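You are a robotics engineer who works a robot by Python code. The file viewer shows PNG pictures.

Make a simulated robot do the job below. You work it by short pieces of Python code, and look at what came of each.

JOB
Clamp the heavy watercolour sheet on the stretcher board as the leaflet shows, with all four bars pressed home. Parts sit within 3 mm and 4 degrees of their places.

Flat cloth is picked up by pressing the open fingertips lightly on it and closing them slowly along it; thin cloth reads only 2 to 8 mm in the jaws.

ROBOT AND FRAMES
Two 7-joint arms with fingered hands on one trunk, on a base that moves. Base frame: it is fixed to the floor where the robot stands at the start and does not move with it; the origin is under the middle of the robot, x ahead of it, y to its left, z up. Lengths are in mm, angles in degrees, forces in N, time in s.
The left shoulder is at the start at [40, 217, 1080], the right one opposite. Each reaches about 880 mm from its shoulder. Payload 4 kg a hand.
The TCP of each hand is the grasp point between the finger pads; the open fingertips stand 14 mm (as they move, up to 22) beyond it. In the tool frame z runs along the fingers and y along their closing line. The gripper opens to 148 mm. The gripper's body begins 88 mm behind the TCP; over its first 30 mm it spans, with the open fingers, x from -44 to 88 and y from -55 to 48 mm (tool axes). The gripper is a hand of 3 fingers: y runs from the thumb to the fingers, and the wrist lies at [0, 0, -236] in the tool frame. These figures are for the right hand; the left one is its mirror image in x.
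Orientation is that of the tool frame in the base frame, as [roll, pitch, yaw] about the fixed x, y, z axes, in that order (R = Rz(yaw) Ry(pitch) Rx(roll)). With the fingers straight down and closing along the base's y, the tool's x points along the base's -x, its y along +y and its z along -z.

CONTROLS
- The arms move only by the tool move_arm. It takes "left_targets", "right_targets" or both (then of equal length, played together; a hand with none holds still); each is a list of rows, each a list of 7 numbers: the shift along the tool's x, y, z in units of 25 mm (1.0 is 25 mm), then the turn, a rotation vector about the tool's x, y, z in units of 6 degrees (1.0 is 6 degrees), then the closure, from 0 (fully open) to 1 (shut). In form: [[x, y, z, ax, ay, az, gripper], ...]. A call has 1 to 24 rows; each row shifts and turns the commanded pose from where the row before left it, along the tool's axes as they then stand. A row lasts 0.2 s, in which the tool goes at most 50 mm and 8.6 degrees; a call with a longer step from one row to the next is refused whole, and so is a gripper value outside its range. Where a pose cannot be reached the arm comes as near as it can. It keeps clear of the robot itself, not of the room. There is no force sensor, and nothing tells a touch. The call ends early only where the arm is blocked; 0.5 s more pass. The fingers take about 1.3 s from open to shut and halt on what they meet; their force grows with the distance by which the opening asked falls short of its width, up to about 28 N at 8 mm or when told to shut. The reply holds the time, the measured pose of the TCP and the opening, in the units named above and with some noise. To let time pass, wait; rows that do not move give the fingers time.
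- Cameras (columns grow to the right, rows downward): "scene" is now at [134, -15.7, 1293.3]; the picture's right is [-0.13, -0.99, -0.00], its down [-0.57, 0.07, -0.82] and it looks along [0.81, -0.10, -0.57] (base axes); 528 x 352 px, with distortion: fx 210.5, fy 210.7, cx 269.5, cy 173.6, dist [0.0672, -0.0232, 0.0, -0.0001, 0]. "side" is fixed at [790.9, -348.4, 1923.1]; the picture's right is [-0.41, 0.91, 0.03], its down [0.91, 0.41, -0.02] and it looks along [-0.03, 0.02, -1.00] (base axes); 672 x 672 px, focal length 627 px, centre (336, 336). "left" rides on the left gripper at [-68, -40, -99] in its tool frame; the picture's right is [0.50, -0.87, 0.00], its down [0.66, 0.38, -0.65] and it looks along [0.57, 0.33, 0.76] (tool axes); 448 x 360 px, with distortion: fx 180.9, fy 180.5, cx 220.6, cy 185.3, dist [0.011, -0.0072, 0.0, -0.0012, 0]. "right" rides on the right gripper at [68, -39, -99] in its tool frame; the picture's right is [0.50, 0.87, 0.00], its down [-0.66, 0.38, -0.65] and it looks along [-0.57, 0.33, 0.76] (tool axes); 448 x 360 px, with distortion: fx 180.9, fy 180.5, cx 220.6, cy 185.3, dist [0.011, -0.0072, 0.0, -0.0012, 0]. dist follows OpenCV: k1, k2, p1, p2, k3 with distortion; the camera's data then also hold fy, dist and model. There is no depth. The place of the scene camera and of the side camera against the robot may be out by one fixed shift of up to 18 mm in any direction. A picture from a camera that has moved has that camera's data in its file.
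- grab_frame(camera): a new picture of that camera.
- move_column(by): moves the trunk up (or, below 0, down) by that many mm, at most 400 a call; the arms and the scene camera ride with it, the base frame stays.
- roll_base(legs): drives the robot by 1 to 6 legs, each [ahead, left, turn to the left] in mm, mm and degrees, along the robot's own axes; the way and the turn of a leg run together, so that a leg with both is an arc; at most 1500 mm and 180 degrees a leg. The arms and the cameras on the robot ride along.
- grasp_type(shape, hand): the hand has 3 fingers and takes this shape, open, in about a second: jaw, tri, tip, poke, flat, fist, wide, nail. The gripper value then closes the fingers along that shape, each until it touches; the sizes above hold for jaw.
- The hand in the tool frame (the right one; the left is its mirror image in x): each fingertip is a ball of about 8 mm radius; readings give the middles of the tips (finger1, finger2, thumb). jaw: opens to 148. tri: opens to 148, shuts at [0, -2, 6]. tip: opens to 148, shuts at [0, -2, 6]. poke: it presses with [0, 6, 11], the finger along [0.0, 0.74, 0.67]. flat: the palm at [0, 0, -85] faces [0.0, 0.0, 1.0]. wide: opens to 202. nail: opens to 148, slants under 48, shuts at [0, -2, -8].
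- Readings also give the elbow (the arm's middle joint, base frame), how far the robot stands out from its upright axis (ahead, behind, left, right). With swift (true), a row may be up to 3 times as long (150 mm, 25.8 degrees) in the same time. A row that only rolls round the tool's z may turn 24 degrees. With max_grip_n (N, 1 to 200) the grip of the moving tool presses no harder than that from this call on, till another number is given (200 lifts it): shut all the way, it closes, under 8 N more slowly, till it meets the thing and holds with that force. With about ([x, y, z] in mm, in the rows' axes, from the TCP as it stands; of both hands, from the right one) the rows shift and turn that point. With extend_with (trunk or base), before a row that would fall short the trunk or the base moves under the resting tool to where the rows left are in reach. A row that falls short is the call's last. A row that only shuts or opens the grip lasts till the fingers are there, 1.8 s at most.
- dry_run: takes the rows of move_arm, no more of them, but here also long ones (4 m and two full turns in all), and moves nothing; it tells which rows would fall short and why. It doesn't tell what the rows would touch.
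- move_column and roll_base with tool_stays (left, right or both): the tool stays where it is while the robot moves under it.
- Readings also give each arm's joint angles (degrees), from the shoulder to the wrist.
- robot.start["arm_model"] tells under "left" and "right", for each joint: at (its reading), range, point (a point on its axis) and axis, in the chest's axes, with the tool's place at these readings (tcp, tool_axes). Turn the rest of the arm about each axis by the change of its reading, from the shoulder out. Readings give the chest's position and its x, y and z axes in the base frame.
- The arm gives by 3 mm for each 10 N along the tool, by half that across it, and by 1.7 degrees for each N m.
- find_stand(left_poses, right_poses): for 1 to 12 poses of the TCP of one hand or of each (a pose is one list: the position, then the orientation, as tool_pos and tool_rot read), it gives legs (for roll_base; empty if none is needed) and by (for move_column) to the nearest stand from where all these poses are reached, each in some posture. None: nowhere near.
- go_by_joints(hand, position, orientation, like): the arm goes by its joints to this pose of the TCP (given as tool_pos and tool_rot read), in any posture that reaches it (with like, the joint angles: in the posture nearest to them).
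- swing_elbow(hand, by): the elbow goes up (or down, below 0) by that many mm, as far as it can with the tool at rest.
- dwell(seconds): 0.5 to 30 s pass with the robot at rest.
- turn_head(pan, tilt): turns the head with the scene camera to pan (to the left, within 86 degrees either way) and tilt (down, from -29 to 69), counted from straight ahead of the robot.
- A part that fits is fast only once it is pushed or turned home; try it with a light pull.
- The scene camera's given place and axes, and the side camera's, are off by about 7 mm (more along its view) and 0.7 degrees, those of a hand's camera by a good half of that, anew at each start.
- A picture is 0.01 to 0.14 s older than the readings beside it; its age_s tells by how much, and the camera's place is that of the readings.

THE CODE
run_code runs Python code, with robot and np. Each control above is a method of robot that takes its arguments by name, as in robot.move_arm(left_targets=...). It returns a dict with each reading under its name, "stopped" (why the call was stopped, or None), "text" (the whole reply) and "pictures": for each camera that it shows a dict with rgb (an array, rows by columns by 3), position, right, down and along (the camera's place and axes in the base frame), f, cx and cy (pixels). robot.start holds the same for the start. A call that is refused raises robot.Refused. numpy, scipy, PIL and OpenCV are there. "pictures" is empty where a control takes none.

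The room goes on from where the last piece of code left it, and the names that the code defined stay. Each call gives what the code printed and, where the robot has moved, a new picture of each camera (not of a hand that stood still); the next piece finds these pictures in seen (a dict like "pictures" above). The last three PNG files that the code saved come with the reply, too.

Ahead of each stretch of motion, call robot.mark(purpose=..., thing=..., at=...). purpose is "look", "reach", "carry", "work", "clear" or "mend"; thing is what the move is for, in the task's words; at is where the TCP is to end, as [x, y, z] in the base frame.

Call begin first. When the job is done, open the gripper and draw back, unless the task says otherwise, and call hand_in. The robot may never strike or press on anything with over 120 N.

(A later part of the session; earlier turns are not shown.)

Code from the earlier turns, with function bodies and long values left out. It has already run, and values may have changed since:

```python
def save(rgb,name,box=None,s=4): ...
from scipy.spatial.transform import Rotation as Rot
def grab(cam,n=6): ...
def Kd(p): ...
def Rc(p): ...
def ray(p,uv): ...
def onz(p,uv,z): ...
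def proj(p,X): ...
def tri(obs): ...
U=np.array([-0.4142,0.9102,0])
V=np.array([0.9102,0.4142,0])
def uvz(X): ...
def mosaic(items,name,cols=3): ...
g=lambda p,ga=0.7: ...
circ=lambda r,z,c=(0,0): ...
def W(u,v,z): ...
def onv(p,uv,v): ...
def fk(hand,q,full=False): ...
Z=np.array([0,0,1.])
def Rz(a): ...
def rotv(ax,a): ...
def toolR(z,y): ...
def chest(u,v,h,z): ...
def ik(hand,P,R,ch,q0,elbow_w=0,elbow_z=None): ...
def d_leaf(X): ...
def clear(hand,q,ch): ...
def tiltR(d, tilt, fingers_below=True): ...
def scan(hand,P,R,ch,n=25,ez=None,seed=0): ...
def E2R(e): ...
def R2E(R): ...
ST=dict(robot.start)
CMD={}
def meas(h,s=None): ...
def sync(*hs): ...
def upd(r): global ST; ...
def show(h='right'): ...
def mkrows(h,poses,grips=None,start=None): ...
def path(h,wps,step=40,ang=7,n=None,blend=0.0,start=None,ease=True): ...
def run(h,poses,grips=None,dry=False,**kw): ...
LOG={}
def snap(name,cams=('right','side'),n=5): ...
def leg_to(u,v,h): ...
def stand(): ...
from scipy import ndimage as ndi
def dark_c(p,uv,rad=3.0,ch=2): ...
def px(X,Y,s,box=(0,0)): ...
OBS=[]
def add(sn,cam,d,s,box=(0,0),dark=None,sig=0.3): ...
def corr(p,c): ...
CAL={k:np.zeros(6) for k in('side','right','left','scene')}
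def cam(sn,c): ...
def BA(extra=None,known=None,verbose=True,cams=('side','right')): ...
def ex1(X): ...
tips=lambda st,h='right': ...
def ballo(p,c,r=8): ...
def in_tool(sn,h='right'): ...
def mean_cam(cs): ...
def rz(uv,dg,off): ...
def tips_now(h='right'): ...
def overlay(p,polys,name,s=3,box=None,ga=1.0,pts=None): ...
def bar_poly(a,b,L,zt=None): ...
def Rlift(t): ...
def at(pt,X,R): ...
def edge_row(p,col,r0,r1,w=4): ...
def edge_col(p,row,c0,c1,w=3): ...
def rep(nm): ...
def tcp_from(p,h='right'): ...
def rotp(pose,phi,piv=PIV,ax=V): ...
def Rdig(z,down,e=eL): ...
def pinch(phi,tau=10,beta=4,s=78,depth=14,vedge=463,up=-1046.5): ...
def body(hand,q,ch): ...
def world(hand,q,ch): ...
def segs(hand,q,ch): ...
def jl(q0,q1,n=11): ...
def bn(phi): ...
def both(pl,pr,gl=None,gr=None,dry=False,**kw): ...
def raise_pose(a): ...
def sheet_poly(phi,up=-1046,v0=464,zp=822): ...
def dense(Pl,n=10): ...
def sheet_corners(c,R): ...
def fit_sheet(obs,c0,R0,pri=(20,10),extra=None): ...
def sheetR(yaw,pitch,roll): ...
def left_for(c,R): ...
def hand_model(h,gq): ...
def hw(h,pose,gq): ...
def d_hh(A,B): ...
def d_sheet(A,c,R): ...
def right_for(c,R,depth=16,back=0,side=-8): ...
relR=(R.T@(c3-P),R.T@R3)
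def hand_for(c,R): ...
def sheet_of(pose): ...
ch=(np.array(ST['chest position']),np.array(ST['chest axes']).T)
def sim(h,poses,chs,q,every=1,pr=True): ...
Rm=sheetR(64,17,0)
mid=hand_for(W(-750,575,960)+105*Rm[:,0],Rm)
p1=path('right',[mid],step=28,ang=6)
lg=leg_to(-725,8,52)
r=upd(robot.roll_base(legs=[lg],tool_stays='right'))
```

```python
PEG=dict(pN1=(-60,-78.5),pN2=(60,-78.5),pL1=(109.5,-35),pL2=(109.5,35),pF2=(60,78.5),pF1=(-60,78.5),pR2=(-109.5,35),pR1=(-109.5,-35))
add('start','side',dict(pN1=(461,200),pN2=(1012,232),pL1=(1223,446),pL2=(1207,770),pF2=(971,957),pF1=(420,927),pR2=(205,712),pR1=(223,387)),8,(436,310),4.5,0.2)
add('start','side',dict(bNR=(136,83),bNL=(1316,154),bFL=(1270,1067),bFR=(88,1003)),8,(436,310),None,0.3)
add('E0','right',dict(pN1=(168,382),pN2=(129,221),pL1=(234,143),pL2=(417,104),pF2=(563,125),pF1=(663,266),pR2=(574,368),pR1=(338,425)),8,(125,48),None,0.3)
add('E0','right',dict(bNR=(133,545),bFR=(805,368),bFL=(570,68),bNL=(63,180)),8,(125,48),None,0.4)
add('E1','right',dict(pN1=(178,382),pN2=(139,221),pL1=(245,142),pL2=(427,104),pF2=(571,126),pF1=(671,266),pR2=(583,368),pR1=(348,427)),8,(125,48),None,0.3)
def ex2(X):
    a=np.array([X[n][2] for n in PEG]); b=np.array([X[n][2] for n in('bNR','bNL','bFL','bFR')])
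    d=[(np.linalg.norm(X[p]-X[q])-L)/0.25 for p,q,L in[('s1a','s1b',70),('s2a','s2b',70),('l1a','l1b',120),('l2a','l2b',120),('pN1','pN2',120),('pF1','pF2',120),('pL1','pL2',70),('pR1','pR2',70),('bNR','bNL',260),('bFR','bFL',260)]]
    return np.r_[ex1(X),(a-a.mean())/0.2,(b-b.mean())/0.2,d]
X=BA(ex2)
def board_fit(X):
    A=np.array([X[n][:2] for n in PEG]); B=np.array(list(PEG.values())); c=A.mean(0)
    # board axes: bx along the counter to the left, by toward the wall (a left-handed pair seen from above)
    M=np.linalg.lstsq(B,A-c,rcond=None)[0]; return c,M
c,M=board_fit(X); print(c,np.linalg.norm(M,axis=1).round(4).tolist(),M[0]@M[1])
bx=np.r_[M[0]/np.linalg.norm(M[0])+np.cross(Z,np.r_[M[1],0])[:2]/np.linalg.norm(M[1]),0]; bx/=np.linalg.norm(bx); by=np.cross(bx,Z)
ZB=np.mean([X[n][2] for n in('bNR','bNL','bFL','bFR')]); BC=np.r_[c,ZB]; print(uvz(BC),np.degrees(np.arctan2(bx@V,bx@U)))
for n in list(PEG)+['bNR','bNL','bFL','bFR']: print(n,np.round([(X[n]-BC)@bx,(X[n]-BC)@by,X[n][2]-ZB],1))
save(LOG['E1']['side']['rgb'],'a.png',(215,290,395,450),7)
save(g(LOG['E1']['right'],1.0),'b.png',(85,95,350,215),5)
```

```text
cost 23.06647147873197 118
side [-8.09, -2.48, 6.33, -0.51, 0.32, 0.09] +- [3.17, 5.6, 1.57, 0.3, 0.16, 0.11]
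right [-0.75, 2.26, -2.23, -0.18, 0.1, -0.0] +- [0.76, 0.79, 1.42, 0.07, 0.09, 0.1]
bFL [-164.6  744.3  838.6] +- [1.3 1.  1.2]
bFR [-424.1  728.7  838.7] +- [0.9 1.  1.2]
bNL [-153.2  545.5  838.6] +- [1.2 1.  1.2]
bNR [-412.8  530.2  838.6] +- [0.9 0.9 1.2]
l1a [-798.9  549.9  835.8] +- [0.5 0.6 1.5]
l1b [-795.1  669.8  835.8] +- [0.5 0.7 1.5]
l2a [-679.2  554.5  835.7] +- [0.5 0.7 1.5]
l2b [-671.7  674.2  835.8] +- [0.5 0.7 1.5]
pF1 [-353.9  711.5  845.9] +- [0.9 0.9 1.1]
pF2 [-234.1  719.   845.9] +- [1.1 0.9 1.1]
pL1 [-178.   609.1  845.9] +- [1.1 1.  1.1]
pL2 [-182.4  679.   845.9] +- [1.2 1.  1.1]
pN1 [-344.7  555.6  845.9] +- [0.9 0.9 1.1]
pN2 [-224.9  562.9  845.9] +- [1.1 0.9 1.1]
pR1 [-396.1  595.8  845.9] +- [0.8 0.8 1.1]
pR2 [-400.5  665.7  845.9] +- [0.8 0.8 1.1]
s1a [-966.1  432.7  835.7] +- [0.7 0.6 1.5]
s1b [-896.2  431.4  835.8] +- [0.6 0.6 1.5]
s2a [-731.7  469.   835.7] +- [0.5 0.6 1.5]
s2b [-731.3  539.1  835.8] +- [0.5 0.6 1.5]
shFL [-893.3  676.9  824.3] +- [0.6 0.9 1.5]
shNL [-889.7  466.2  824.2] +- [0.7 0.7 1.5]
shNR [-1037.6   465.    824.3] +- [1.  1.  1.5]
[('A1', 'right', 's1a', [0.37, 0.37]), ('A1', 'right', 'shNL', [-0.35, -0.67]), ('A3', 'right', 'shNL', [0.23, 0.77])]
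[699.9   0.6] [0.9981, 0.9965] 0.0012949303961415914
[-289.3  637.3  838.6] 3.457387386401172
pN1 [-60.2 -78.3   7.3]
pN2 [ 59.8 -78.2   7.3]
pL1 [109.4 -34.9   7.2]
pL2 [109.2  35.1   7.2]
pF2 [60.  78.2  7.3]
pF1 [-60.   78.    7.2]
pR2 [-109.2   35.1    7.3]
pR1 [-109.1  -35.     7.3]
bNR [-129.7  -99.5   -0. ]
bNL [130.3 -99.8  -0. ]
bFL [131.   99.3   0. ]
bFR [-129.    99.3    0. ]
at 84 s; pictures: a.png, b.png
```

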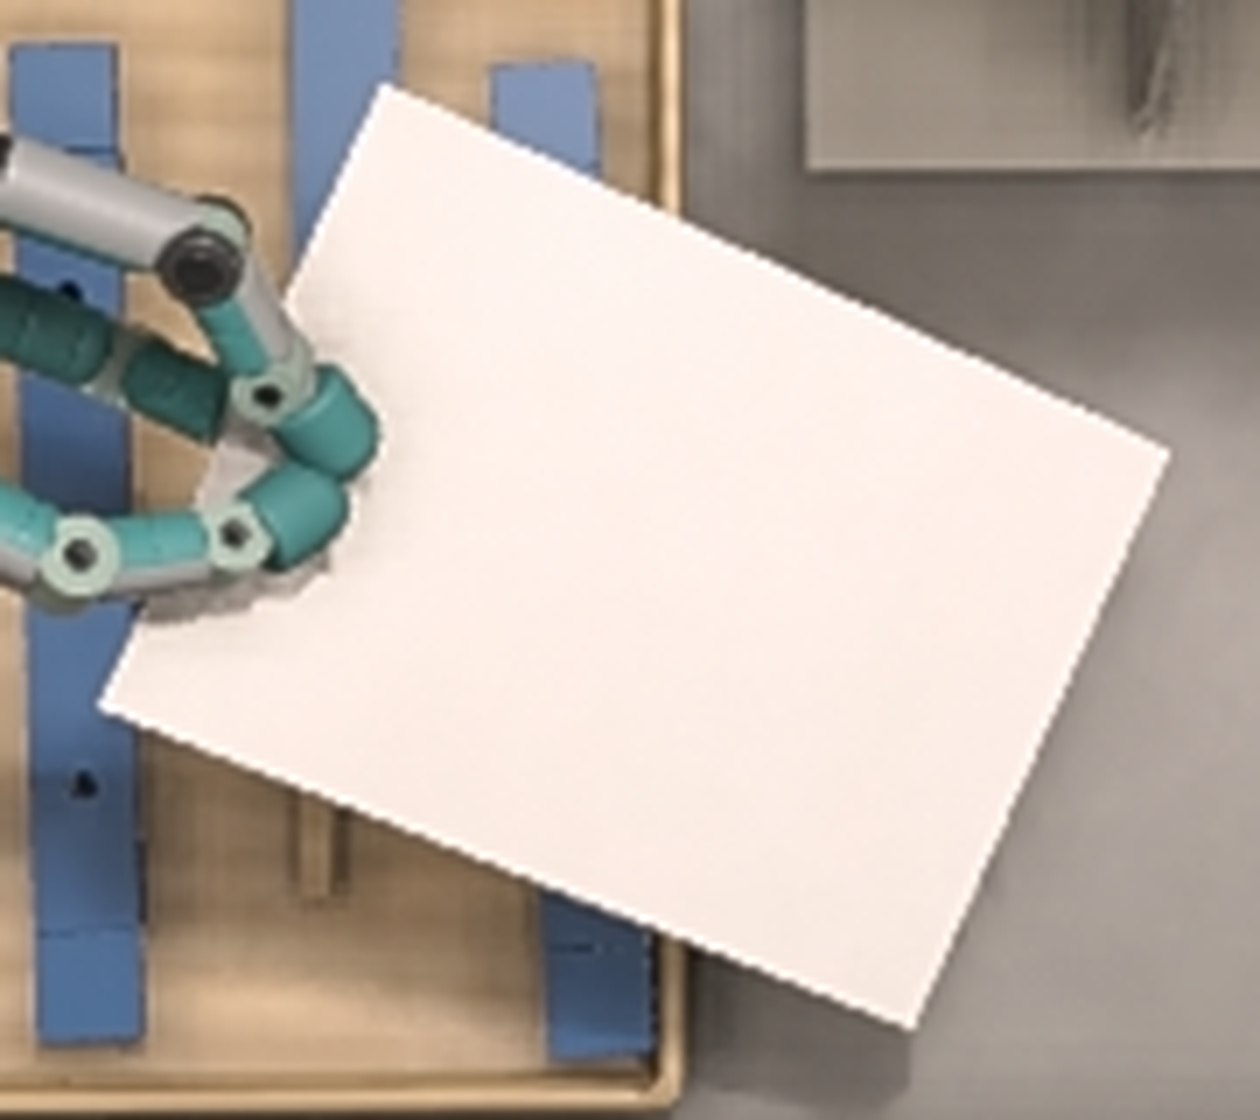

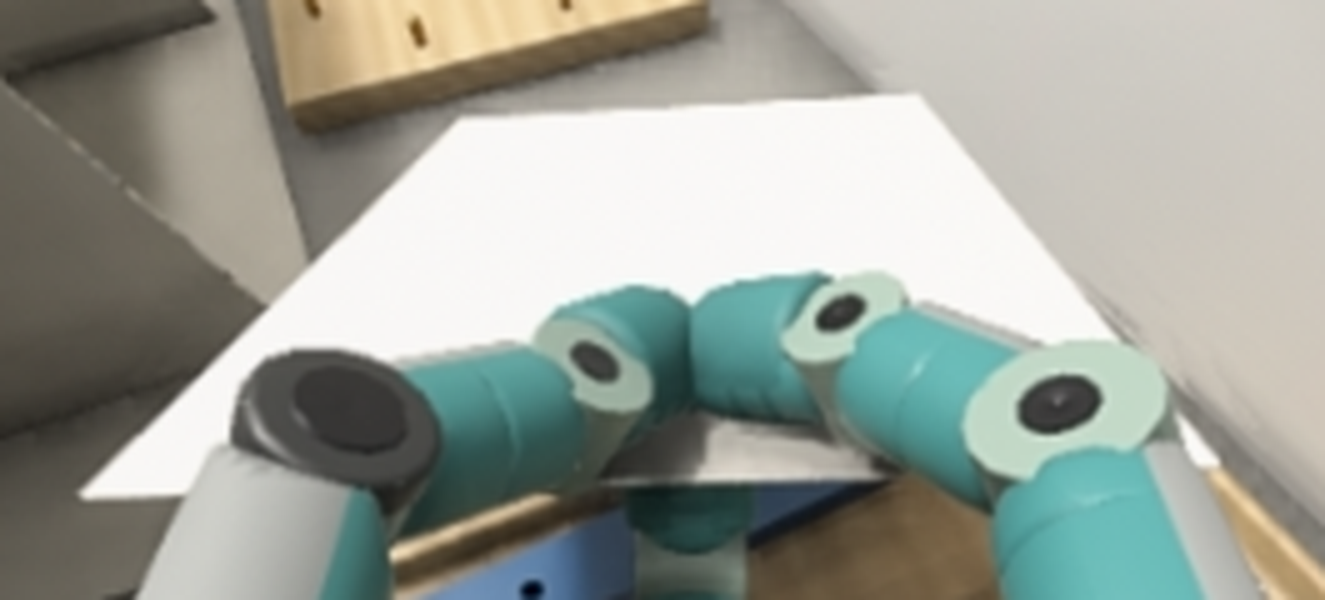

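```python
PEG={k:(np.sign(x)*109.25 if abs(x)>100 else x,np.sign(y)*78.2 if abs(y)>70 else y) for k,(x,y) in PEG.items()}
def Bp(x,y,z=0): return BC+x*bx+y*by+z*Z
sd=cam('E1','side'); rt=cam('E1','right'); bs=(215,290); br=(85,95)
obs=[(sd,1,px(383,83,7,bs),.4),(sd,2,px(1171,452,7,bs),.4),(sd,3,px(915,1031,7,bs),.4),(sd,0,px(96,707,7,bs),.4),(rt,1,px(78,496,5,br),.6),(rt,2,px(459,118,5,br),.5),(rt,3,px(919,93,5,br),.5),(rt,0,px(1221,465,5,br),.8),(rt,(0,1),[px(650,485,5,br),px(850,478,5,br)],.5)]
P,R=tcp_from(LOG['E1']['right']); c4,R4=fit_sheet(obs,*sheet_of((P,R))); old=relR; relR=(R.T@(c4-P),R.T@R4)
print(old[1].T@(relR[0]-old[0]),np.degrees(Rot.from_matrix(old[1].T@relR[1]).as_rotvec()),'TCP in sheet axes',R4.T@(P-c4),'sag',np.degrees(np.arcsin(R4[:,2]@R[:,2])))
def sheet_at(xfar,h,pitch,y=0,yaw=0):
    a=Rz(yaw)@bx*np.cos(np.radians(pitch))-Z*np.sin(np.radians(pitch)); b=-(Rz(yaw)@by); R=np.stack([a,b,np.cross(a,b)],1); return Bp(xfar,y,h+0.5)-105*a,R
pre=hand_for(*sheet_at(92,28,28)); print(uvz(pre[0]),np.degrees(np.arcsin(-pre[1][2,2])))
ch=(np.array(ST['chest position']),np.array(ST['chest axes']).T)
m1=hand_for(*sheet_at(-60,50,24,y=-3,yaw=-8))
p2=path('right',[m1,pre],step=35,ang=5,blend=40)
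print([ (sheet_corners(*sheet_of(p_))[:,2].min().round(),uvz(sheet_corners(*sheet_of(p_)))[:,1].max().round()) for p_ in p2])
q=sim('right',p2,ch,ST['right_joint angles'],3)
def Rhand(pitch,base): 
    p0=np.degrees(np.arcsin(-base[2,2])); return rotv(-by,pitch-p0)@base
low=(Bp(-91,8,38),Rhand(28,pre[1])); print(np.degrees(np.arcsin(-low[1][2,2])))
op=(low[0]+66*Z+34*bx,Rhand(32,pre[1]))
q=sim('right',path('right',[low,op],start=pre,n=10),ch,q,2)
cs=[in_tool(s) for s in('E1','D3','D2')]; TC=mean_cam(cs)
print(rz(px(1060,402,5,br),30,10.5),rz(px(840,312,5,br),30,9),rz(px(750,355,5,br),30,0))
```

```text
fit cost 1.9 sd [0.22, 0.24, 0.36, 0.15, 0.26, 0.11]
[-2.1  1.1 -4.4] [-1.1  3.5  1.1] TCP in sheet axes [-88.9  -7.    3.1] sag 7.4981783818325685
[-367.3  639.6  960.9] 20.48552230685151
[(np.float64(889.0), np.float64(722.0)), (np.float64(889.0), np.float64(719.0)), (np.float64(889.0), np.float64(716.0)), (np.float64(889.0), np.float64(713.0)), (np.float64(889.0), np.float64(710.0)), (np.float64(889.0), np.float64(707.0)), (np.float64(888.0), np.float64(705.0)), (np.float64(885.0), np.float64(706.0)), (np.float64(880.0), np.float64(709.0)), (np.float64(876.0), np.float64(711.0)), (np.float64(872.0), np.float64(714.0)), (np.float64(868.0), np.float64(716.0)), (np.float64(867.0), np.float64(717.0))]
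   [  56.1   93.9 -123.6  112.6  -81.5  -58.6  -56.3] 0.0 {'up': 379, 'fore': 317, 'hand': 215, 'wall': 264, 'elbow': [-1059.0, 490.0, 1266.0]}
   [  62.5   86.1 -117.5  112.1  -78.9  -42.4  -65.4] 0.0 {'up': 362, 'fore': 233, 'hand': 155, 'wall': 235, 'elbow': [-1018.0, 517.0, 1244.0]}
   [  69.    75.1 -114.5  105.6  -77.5  -30.3  -68.3] 0.0 {'up': 327, 'fore': 161, 'hand': 133, 'wall': 203, 'elbow': [-954.0, 546.0, 1225.0]}
   [  75.4   61.3 -116.1   90.8  -89.4  -22.6  -53.5] 0.0 {'up': 272, 'fore': 136, 'hand': 139, 'wall': 163, 'elbow': [-866.0, 565.0, 1217.0]}
   [  81.5   49.4 -125.    76.4 -102.   -25.9  -30.4] 0.0 {'up': 224, 'fore': 135, 'hand': 161, 'wall': 135, 'elbow': [-789.0, 566.0, 1225.0]}
27.994901910939817
   [  80.9   48.8 -125.5   75.4 -102.3  -26.1  -29.8] 0.0 {'up': 220, 'fore': 134, 'hand': 164, 'wall': 135, 'elbow': [-785.0, 565.0, 1222.0]}
   [  78.5   46.4 -127.6   71.5 -103.4  -26.9  -27.2] 0.0 {'up': 203, 'fore': 131, 'hand': 174, 'wall': 135, 'elbow': [-773.0, 561.0, 1209.0]}
   [  76.    43.5 -129.9   66.7 -104.6  -27.9  -23.8] 0.0 {'up': 184, 'fore': 125, 'hand': 186, 'wall': 134, 'elbow': [-759.0, 555.0, 1194.0]}
   [  82.8   42.9 -133.2   70.1 -106.4  -22.7  -21.5] 0.0 {'up': 197, 'fore': 126, 'hand': 169, 'wall': 133, 'elbow': [-750.0, 560.0, 1224.0]}
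   [  88.9   41.3 -137.4   71.9 -108.2  -19.7  -17. ] 0.0 {'up': 209, 'fore': 135, 'hand': 160, 'wall': 132, 'elbow': [-738.0, 560.0, 1253.0]}
   [  89.9   40.9 -138.3   72.1 -108.6  -19.4  -15.9] 0.0 {'up': 211, 'fore': 136, 'hand': 159, 'wall': 132, 'elbow': [-736.0, 560.0, 1258.0]}
[ 43.5 -39.9] [ 26.9 -10.2] [11.4  3.4]
at 84 s; pictures: none, as the robot has not moved
```

```python
robot.mark(purpose='carry',thing='watercolour sheet onto the stretcher board',at=low[0].tolist())
r=run('right',p2,dry=True)
if 'every row' in r['text']:
    r=run('right',p2); show()
    s=snap('F0',('right','side'),6); C=sheet_corners(*sheet_of(tcp_from(s['right'])))
    pegl=[np.array([Bp(x,y,0),Bp(x,y,14)]) for x,y in PEG.values()]
    overlay(cam('F0','right'),[dense(C[[0,1,2,3,0]])]+pegl,'a.png',5,(85,70,350,230),1.0)
    overlay(cam('F0','side'),[dense(C[[0,1,2,3,0]])]+pegl,'b.png',8,(446,310,620,460),1.0)
```

```text
every row is in reach
right fingertips at the last pose, as now bent (base frame): [[738.0, -61.0, 962.0], [733.0, -67.0, 951.0], [727.0, -65.0, 961.0]]
t 87.8 right uvz [-364.4  640.9  959.7] err uvz [ 2.9  1.3 -1.2] rot err [-0.1  0.2 -0. ] w 6.8 
  tips [[7.1, 3.6, 3.9], [-6.4, 4.7, 2.9], [-0.2, -5.6, 3.4]] 
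  q [79.3, 50.9, -120.1, 77.8, -104.7, -23.0, -32.1] elbow [-799.8  567.  1218.5] chest z 1280.8
at 88 s; pictures: scene, right, side, a.png, b.png
```

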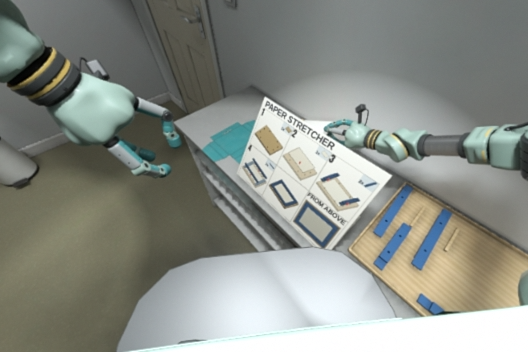

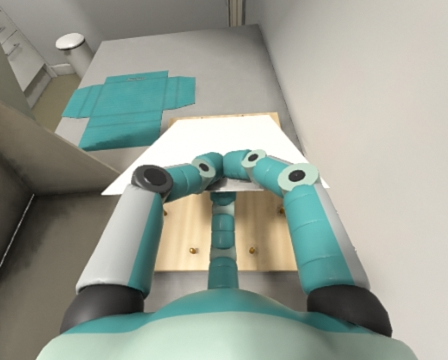

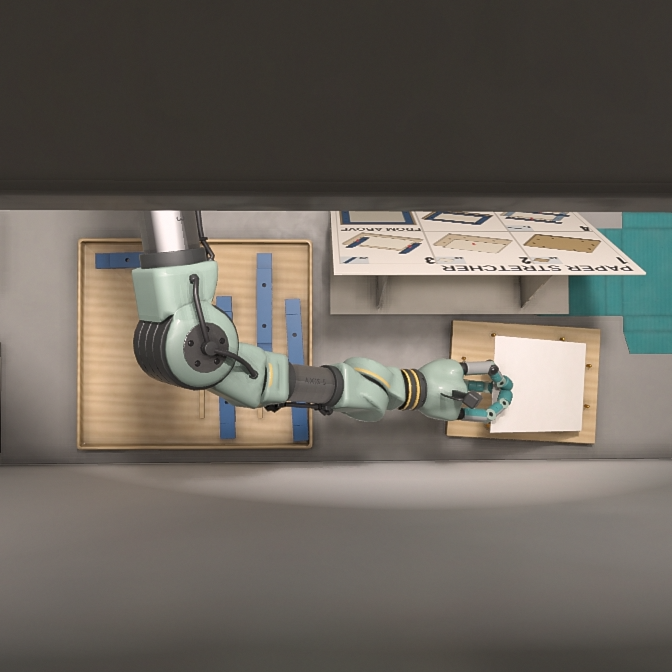

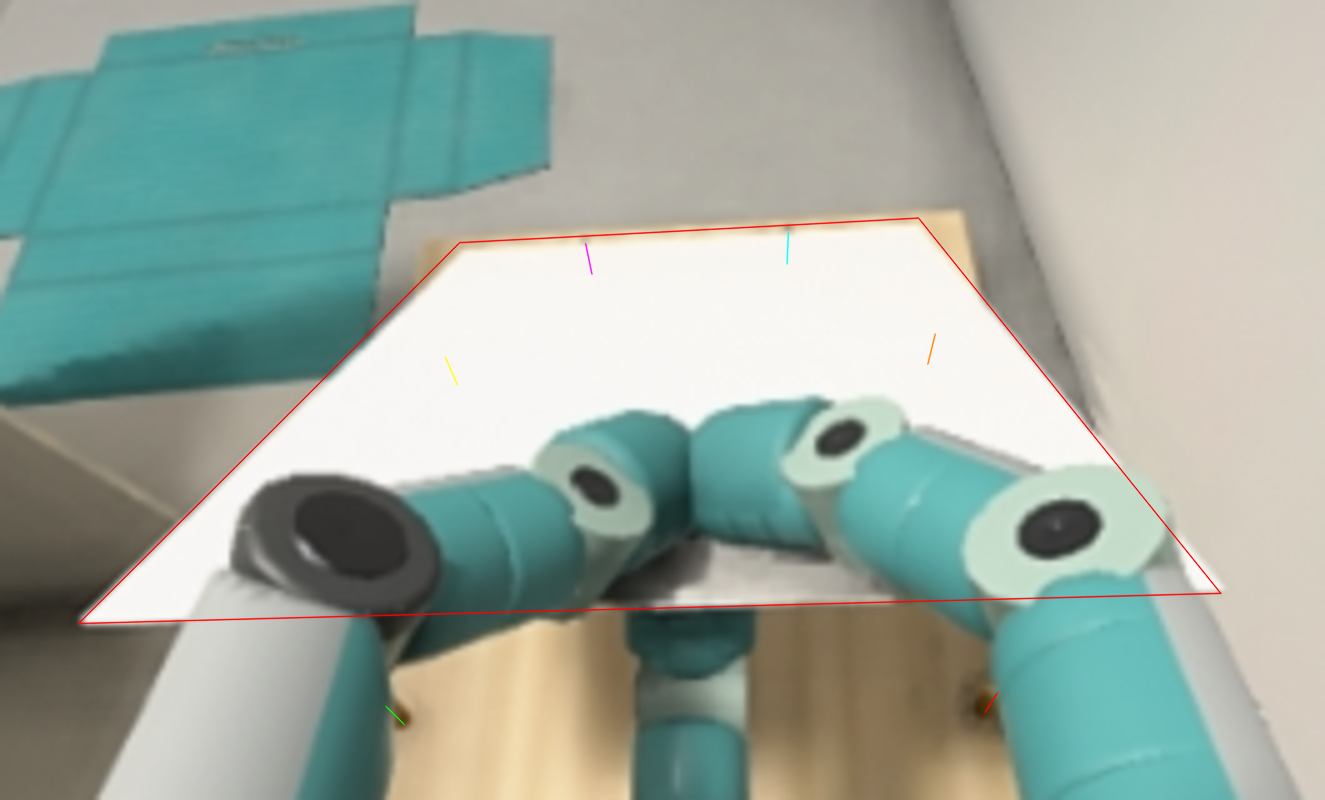

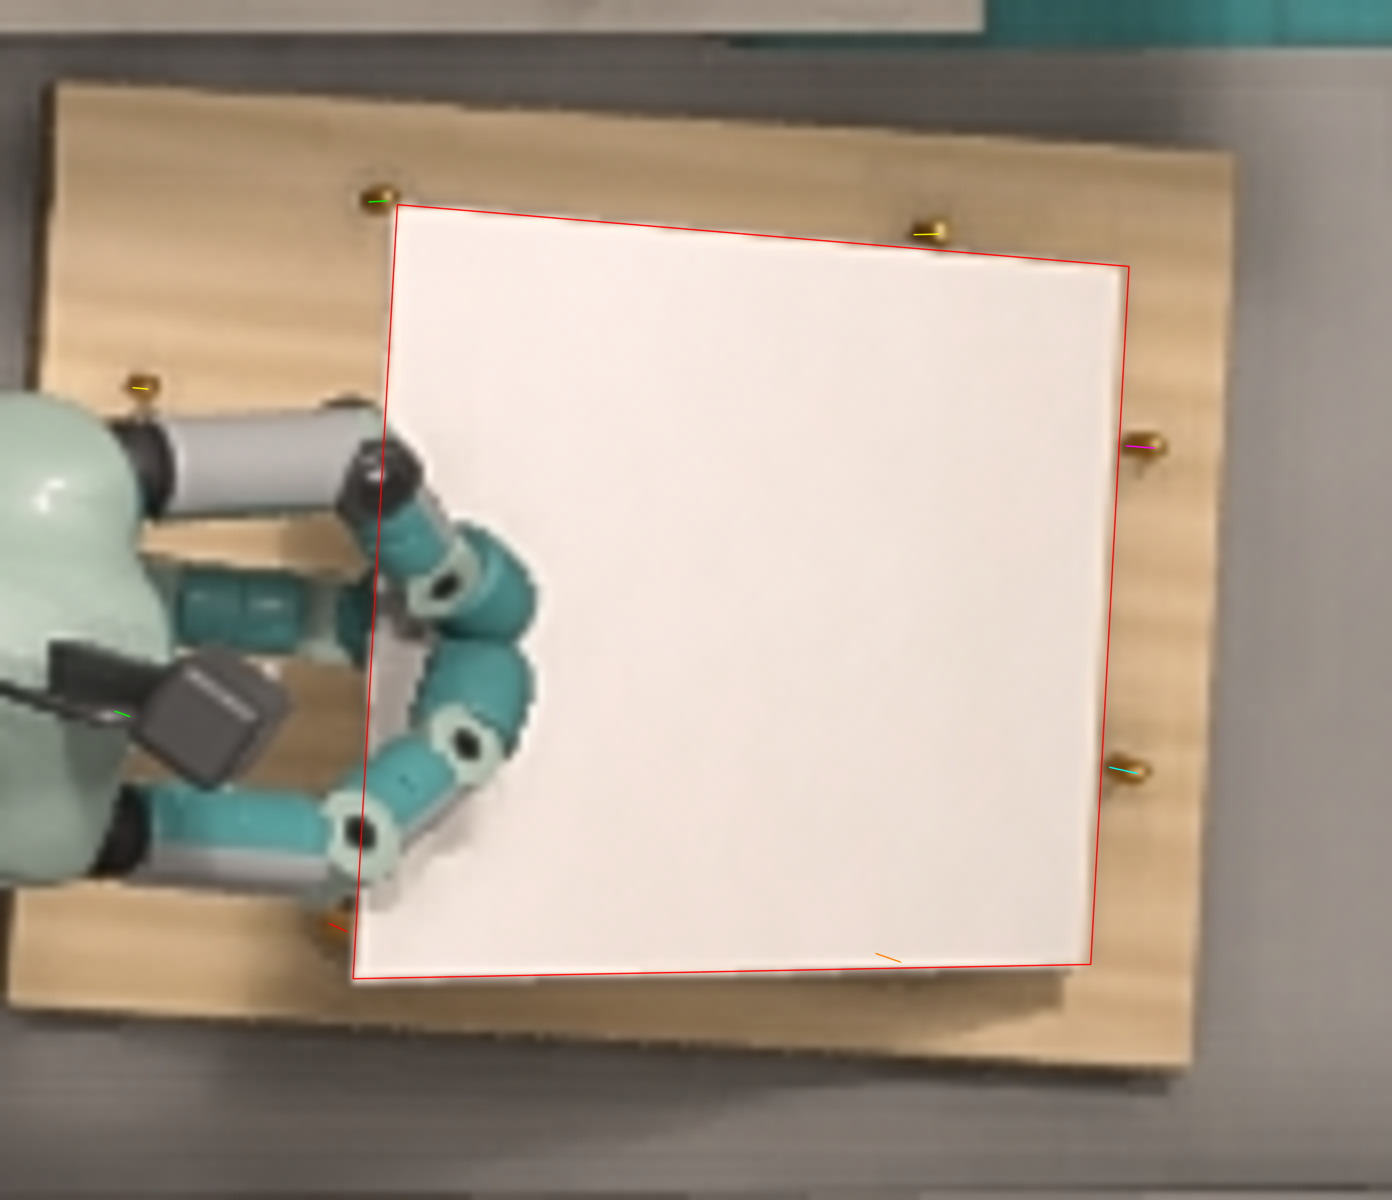

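```python
def edge_pts(p,A,B,inside,n=24,rng=4,t0=0.04,t1=0.96,chan=2,minc=12,sign=1):
    """sub-pixel edge points near the projected segment A-B; 'inside' is the brighter side for sign=1"""
    im=p['rgb'][...,chan] if np.isscalar(chan) else chan(p['rgb']); out=[]; qi=proj(p,inside)[0]
    for t in np.linspace(t0,t1,n):
        q,q2=proj(p,[A+t*(B-A),A+(t+0.01)*(B-A)]); d=(q2-q)/np.linalg.norm(q2-q); nr=np.array([-d[1],d[0]]); nr*=np.sign(nr@(q-qi))
        if not(6<q[0]<im.shape[1]-6 and 6<q[1]<im.shape[0]-6): continue
        s=np.arange(-rng-2,rng+2.01,0.25); pr=np.mean([ndi.map_coordinates(im,[q[1]+s*nr[1]+k*d[1],q[0]+s*nr[0]+k*d[0]],order=1) for k in(-1,0,1)],0)*sign
        gd=-(pr[4:]-pr[:-4]); sc=s[2:-2]; m=np.abs(sc)<=rng; i=np.argmax(np.where(m,gd,-1e9))
        if gd[i]<minc: continue
        sl=slice(max(i-5,0),i+6); w=np.clip(gd[sl]-0.3*gd[i],0,None); out.append(q+nr*(sc[sl]*w).sum()/w.sum())
    return np.array(out).reshape(-1,2)
def sheet_auto(sn,c,R,cams=('right','side'),it=2,extra=None,pri=(20,10)):
    for k in range(it):
        C=sheet_corners(c,R); obs=[]
        for cm in cams:
            p=cam(sn,cm)
            for e in[(0,1),(1,2),(2,3),(3,0)]:
                pts=edge_pts(p,C[e[0]],C[e[1]],c,rng=4 if k==0 else 1.5)
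                if len(pts):
                    im=p['rgb']; cq=proj(p,c)[0]; ins=pts+2.5*(cq-pts)/np.linalg.norm(cq-pts,axis=1,keepdims=True); col=im[np.round(ins[:,1]).astype(int),np.round(ins[:,0]).astype(int)]
                    ok=(col[:,2]>0.83*col[:,0])&(col[:,0]>0.93*col[:,1])&(col[:,0]>150); pts=pts[ok]
                if len(pts): obs.append((p,e,pts,0.5))
        c,R=fit_sheet(obs,c,R,pri=pri,extra=extra)
    return c,R
def inB(Xw): Xw=np.array(Xw)-BC; return np.stack([Xw@bx,Xw@by,Xw[...,2]],-1)
def upd_board():
    global bx,by,BC,ZB
    c,M=board_fit(X); bx=np.r_[M[0]/np.linalg.norm(M[0])+np.cross(Z,np.r_[M[1],0])[:2]/np.linalg.norm(M[1]),0]; bx/=np.linalg.norm(bx); by=np.cross(bx,Z)
    ZB=np.mean([X[n][2] for n in('bNR','bNL','bFL','bFR')]); BC=np.r_[c,ZB]; print('board',uvz(BC),np.degrees(np.arctan2(bx@V,bx@U)).round(2))
add('F0','right',dict(pR1=(194,250.5),pR2=(253,250)),1,(0,0),4.5,0.4); print(OBS[-2][3],OBS[-1][3])
add('F0','right',dict(bFL=(963,210)),5,(85,70),None,0.5)
X=BA(ex2,verbose=False); upd_board(); print({k:CAL[k].round(2).tolist() for k in('side','right')})
c5,R5=sheet_auto('F0',*sheet_of(tcp_from(LOG['F0']['right']))); print(inB(sheet_corners(c5,R5)))
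C=sheet_corners(c5,R5); pegl=[np.array([Bp(x,y,0),Bp(x,y,14)]) for x,y in PEG.values()]
overlay(cam('F0','right'),[dense(C[[0,1,2,3,0]])]+pegl,'a.png',5,(85,90,350,280),1.0)
```

```text
[193.1 250.9] [251.9 250.6]
board [-289.3  637.6  838.7] 3.48
{'side': [-8.31, -2.56, 6.39, -0.52, 0.33, 0.12], 'right': [-0.77, 2.14, -2.14, -0.19, 0.11, 0.03]}
fit cost 45.1 sd [0.12, 0.17, 0.19, 0.06, 0.11, 0.08]
fit cost 17.3 sd [0.12, 0.17, 0.19, 0.06, 0.11, 0.08]
[[-91.2  74.4 127.9]
 [-90.7 -73.6 127.5]
 [ 93.9 -72.7  27.4]
 [ 93.4  75.3  27.8]]
at 88 s; pictures: a.png
```

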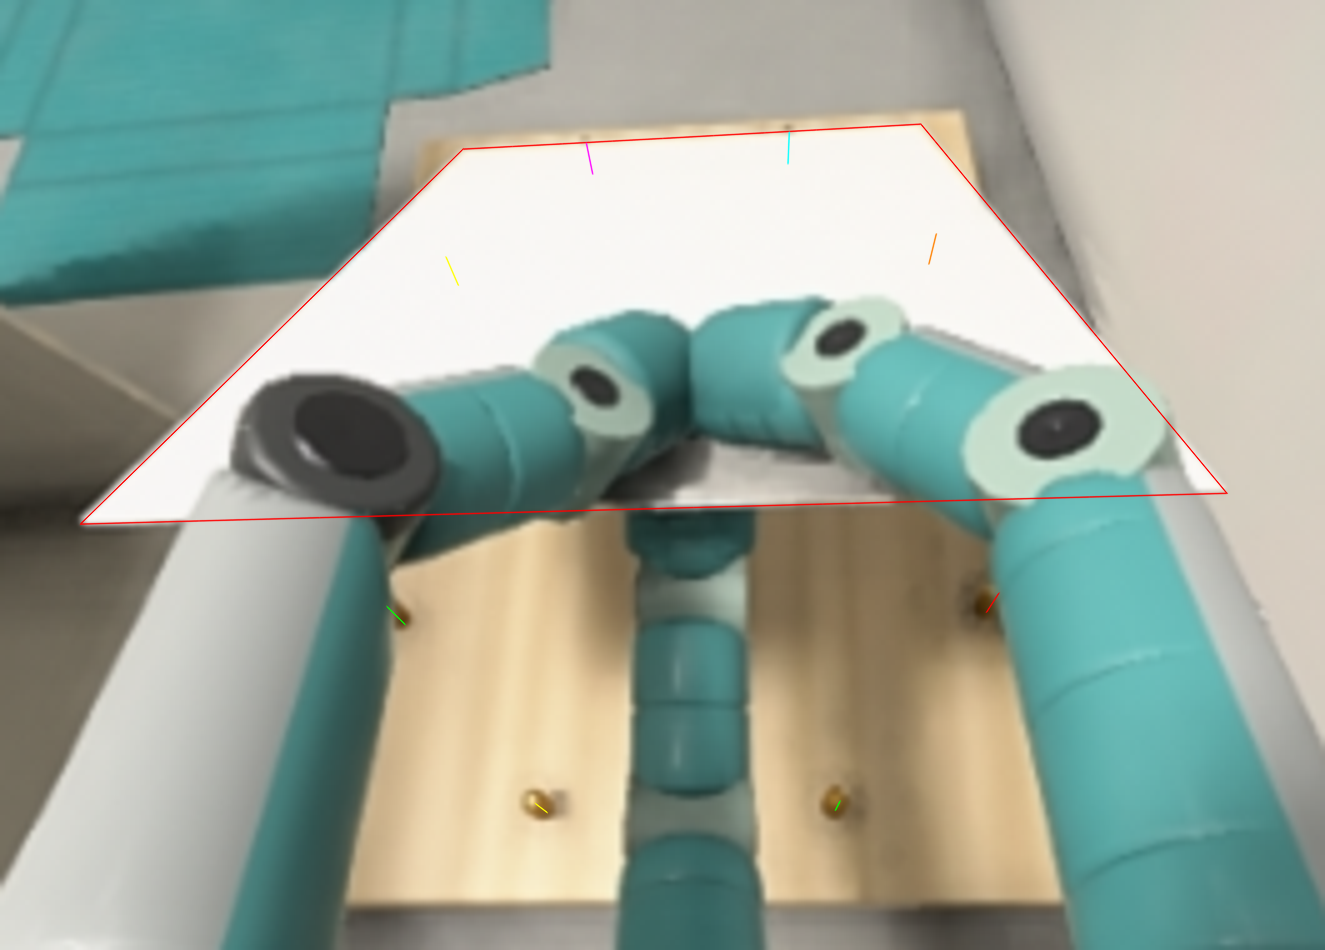

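```python
def moved(cur,new,pose=None):
    """commanded hand pose that takes the held part from pose cur to pose new"""
    pose=pose or CMD['right']; Q=new[1]@cur[1].T; return (new[0]+Q@(pose[0]-cur[0]),Q@pose[1])
pitch0=np.degrees(np.arcsin(-R5[2,0])); print(pitch0)
t1=moved((c5,R5),sheet_at(101.5,10,pitch0)); t2=moved((c5,R5),sheet_at(102.5,0,pitch0))
def arc_pose(p,hp,xf=102.5):
    t=moved((c5,R5),sheet_at(xf,0,p),CMD0); return (t[0],Rhand(hp,t2[1]))
CMD0=CMD['right']
ps=path('right',[t1,t2],n=4)+[arc_pose(p,hp) for p,hp in[(26.5,21.5),(24,22.5),(21.5,23.5),(19.8,24),(19,24)]]
r=run('right',ps); show()
s=snap('F1',('right','side'),6)
c6,R6=sheet_auto('F1',*sheet_at(102.5,0,19),it=3); C=sheet_corners(c6,R6); print(inB(C))
overlay(cam('F1','right'),[dense(C[[0,1,2,3,0]])]+pegl,'a.png',5,(85,60,350,250),1.0)
overlay(cam('F1','side'),[dense(C[[0,1,2,3,0]])]+pegl,'b.png',8,(446,310,620,460),1.0)
```

```text
28.46226414154236
t 90.1 right uvz [-368.2  639.   902.8] err uvz [ 3.4  0.  -1.5] rot err [-0.2  0.2 -0.1] w 6.8 
  tips [[6.1, 4.1, 2.9], [-6.4, 4.7, 2.9], [-0.2, -5.6, 3.4]] 
  q [74.6, 46.8, -122.1, 70.6, -106.3, -25.9, -28.1] elbow [-777.4  557.2 1194.9] chest z 1280.8
fit cost 55.1 sd [0.12, 0.15, 0.17, 0.08, 0.14, 0.08]
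fit cost 31.8 sd [0.12, 0.16, 0.17, 0.08, 0.14, 0.08]
fit cost 31.8 sd [0.12, 0.16, 0.17, 0.08, 0.14, 0.08]
[[-96.4  73.8  66.1]
 [-96.9 -74.2  65.3]
 [103.2 -74.5   1.5]
 [103.6  73.5   2.2]]
at 90 s; pictures: scene, right, side, a.png, b.png
```

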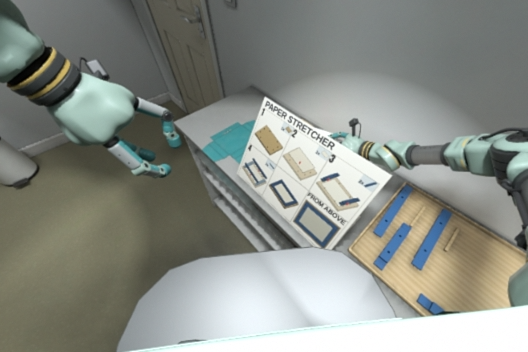

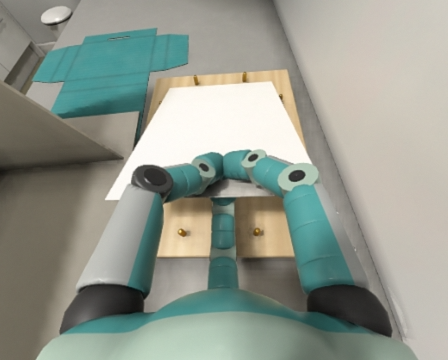

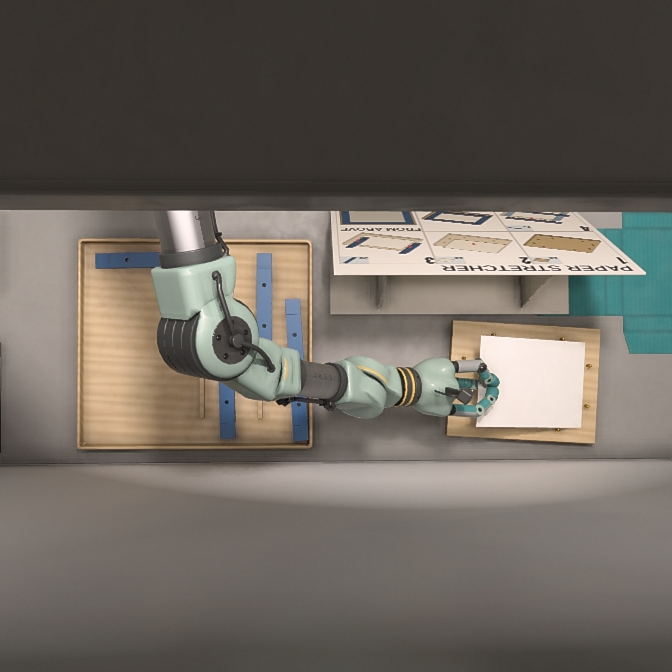

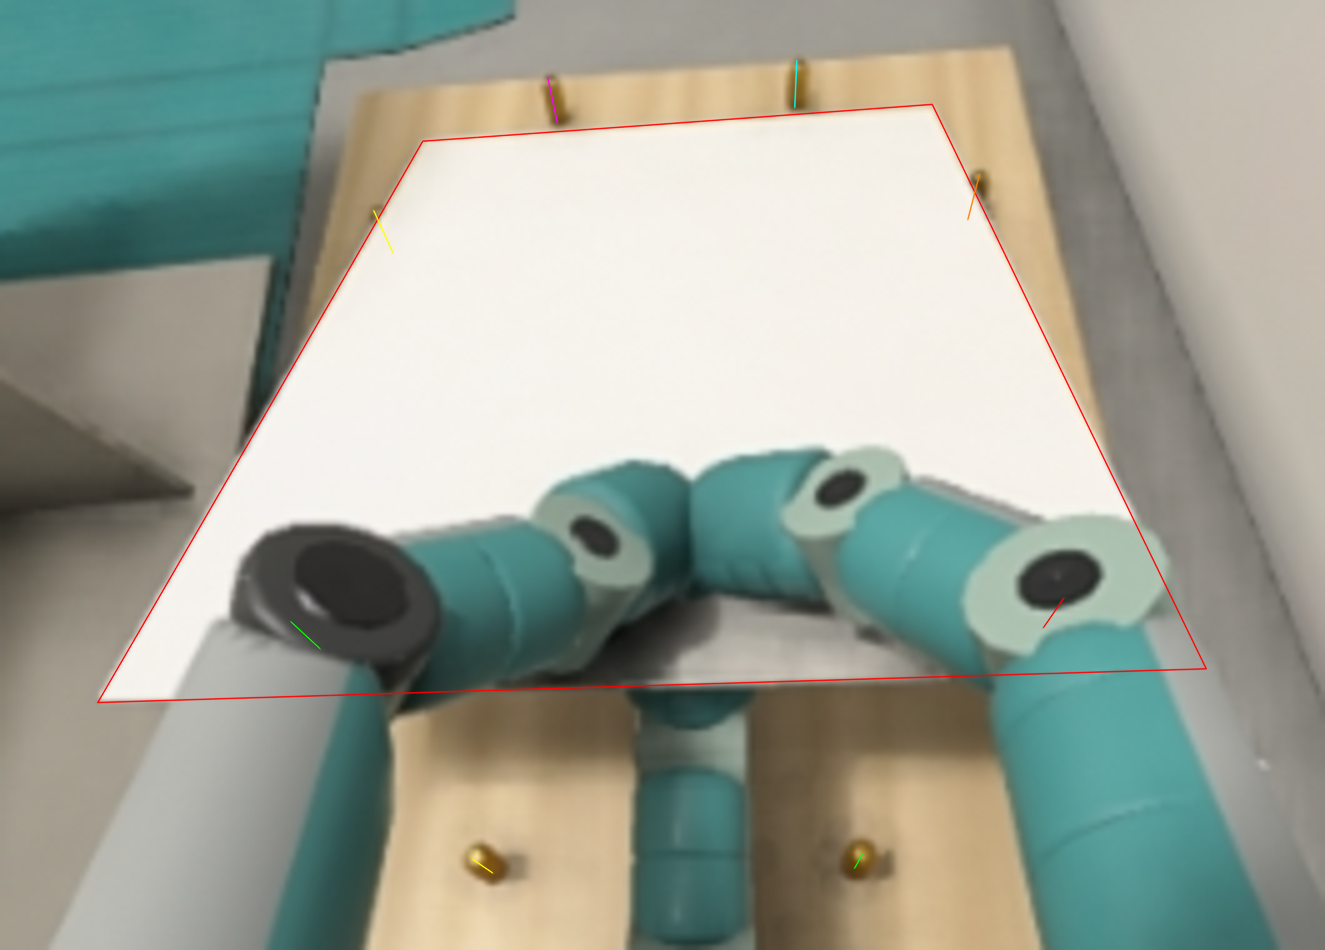

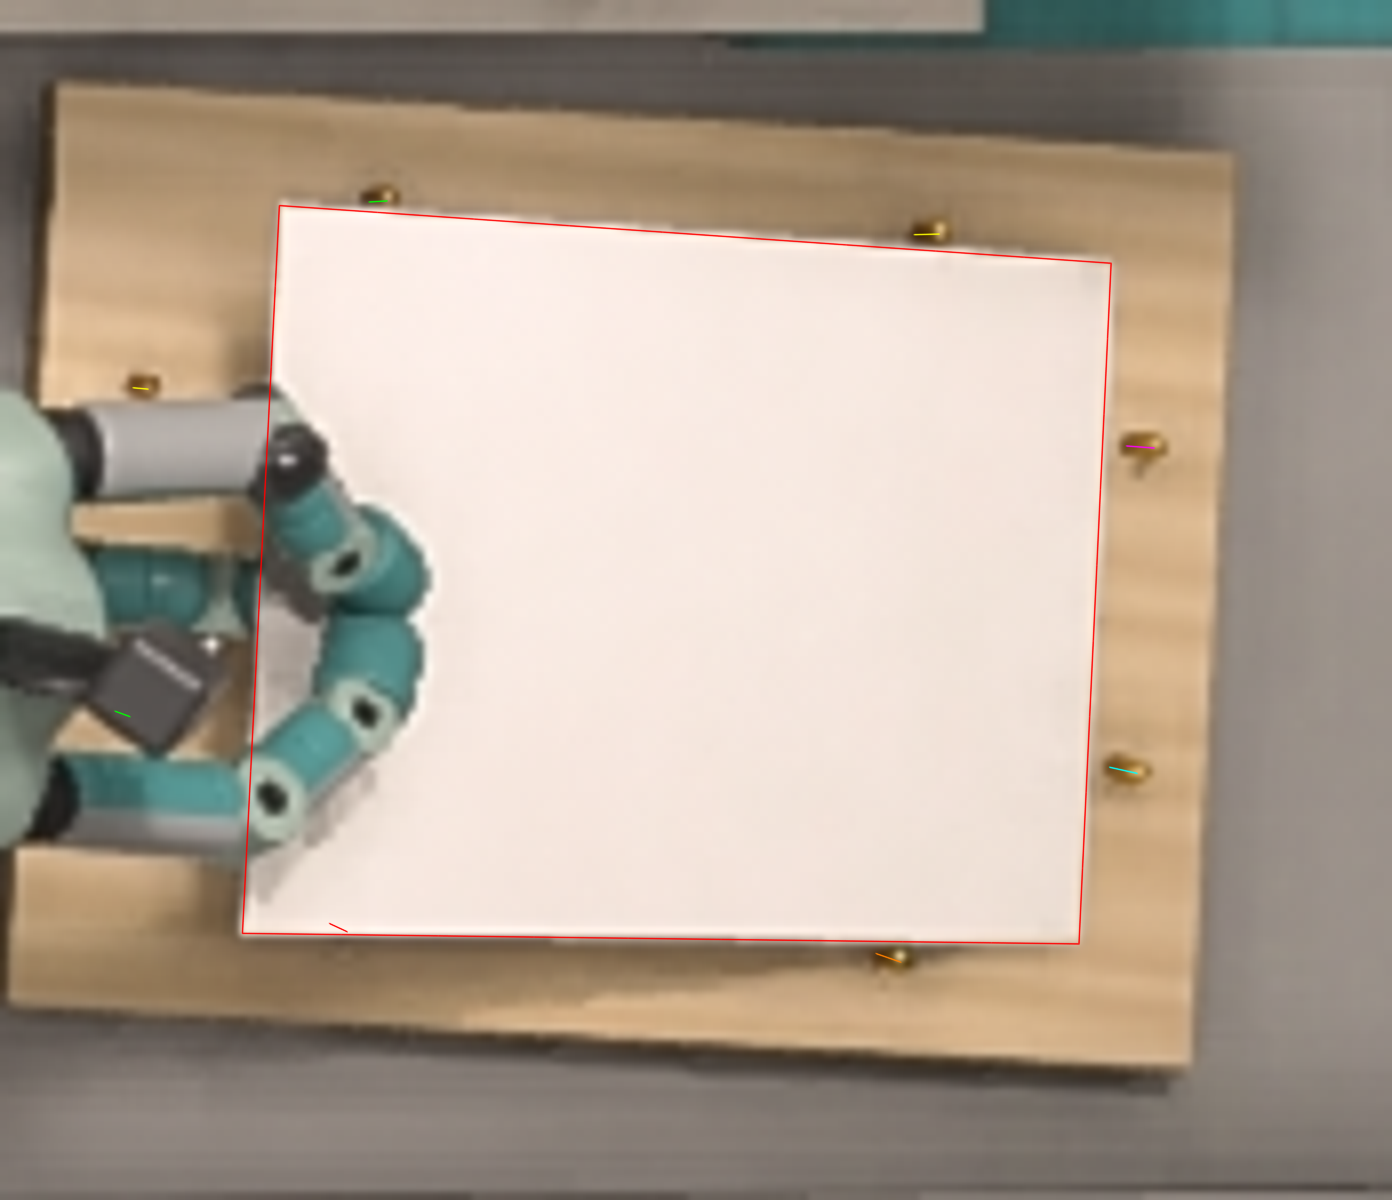

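```python
CMD1=CMD['right']
def arc2(p,hp,xf,y):
    t=moved((c6,R6),sheet_at(xf,1.3,p,y=y),CMD1); return (t[0],Rhand(hp,CMD1[1]))
ps=[arc2(*a) for a in[(17,25,103.5,0.2),(15,26,103.7,0.3),(13,27.5,104,0.3),(11.3,29,104.3,0.3),(10.3,30,104.5,0.3)]]
r=run('right',ps); show()
s=snap('F2',('right','side'),5)
c7,R7=sheet_auto('F2',*sheet_at(104.5,0.8,10.3),it=2); C=sheet_corners(c7,R7); print(inB(C)); print('tips',inB(tips(ST)))
overlay(cam('F2','right'),[dense(C[[0,1,2,3,0]])]+pegl,'a.png',5,(85,40,350,250),1.0)
overlay(cam('F2','side'),[dense(C[[0,1,2,3,0]])]+pegl,'b.png',8,(446,310,620,460),1.0)
```

```text
t 91.4 right uvz [-374.9  639.4  880.1] err uvz [2.3 0.3 0.2] rot err [0.2 0.3 0.2] w 6.8 
  tips [[6.5, 3.7, 3.7], [-7.9, 5.9, 3.3], [-0.2, -5.6, 3.4]] 
  q [76.7, 44.6, -127.4, 69.0, -109.2, -23.2, -23.1] elbow [-765.5  558.2 1199.7] chest z 1280.8
fit cost 72.7 sd [0.12, 0.15, 0.17, 0.09, 0.17, 0.08]
fit cost 33.5 sd [0.12, 0.14, 0.17, 0.09, 0.17, 0.08]
[[-103.1   73.7   38.1]
 [-103.5  -74.3   38.6]
 [ 103.1  -75.     1.2]
 [ 103.6   73.     0.8]]
tips [[-80.2  13.6  42.3]
 [-87.3   7.3  31.2]
 [-81.    2.1  42.4]]
at 91 s; pictures: scene, right, side, a.png, b.png
```

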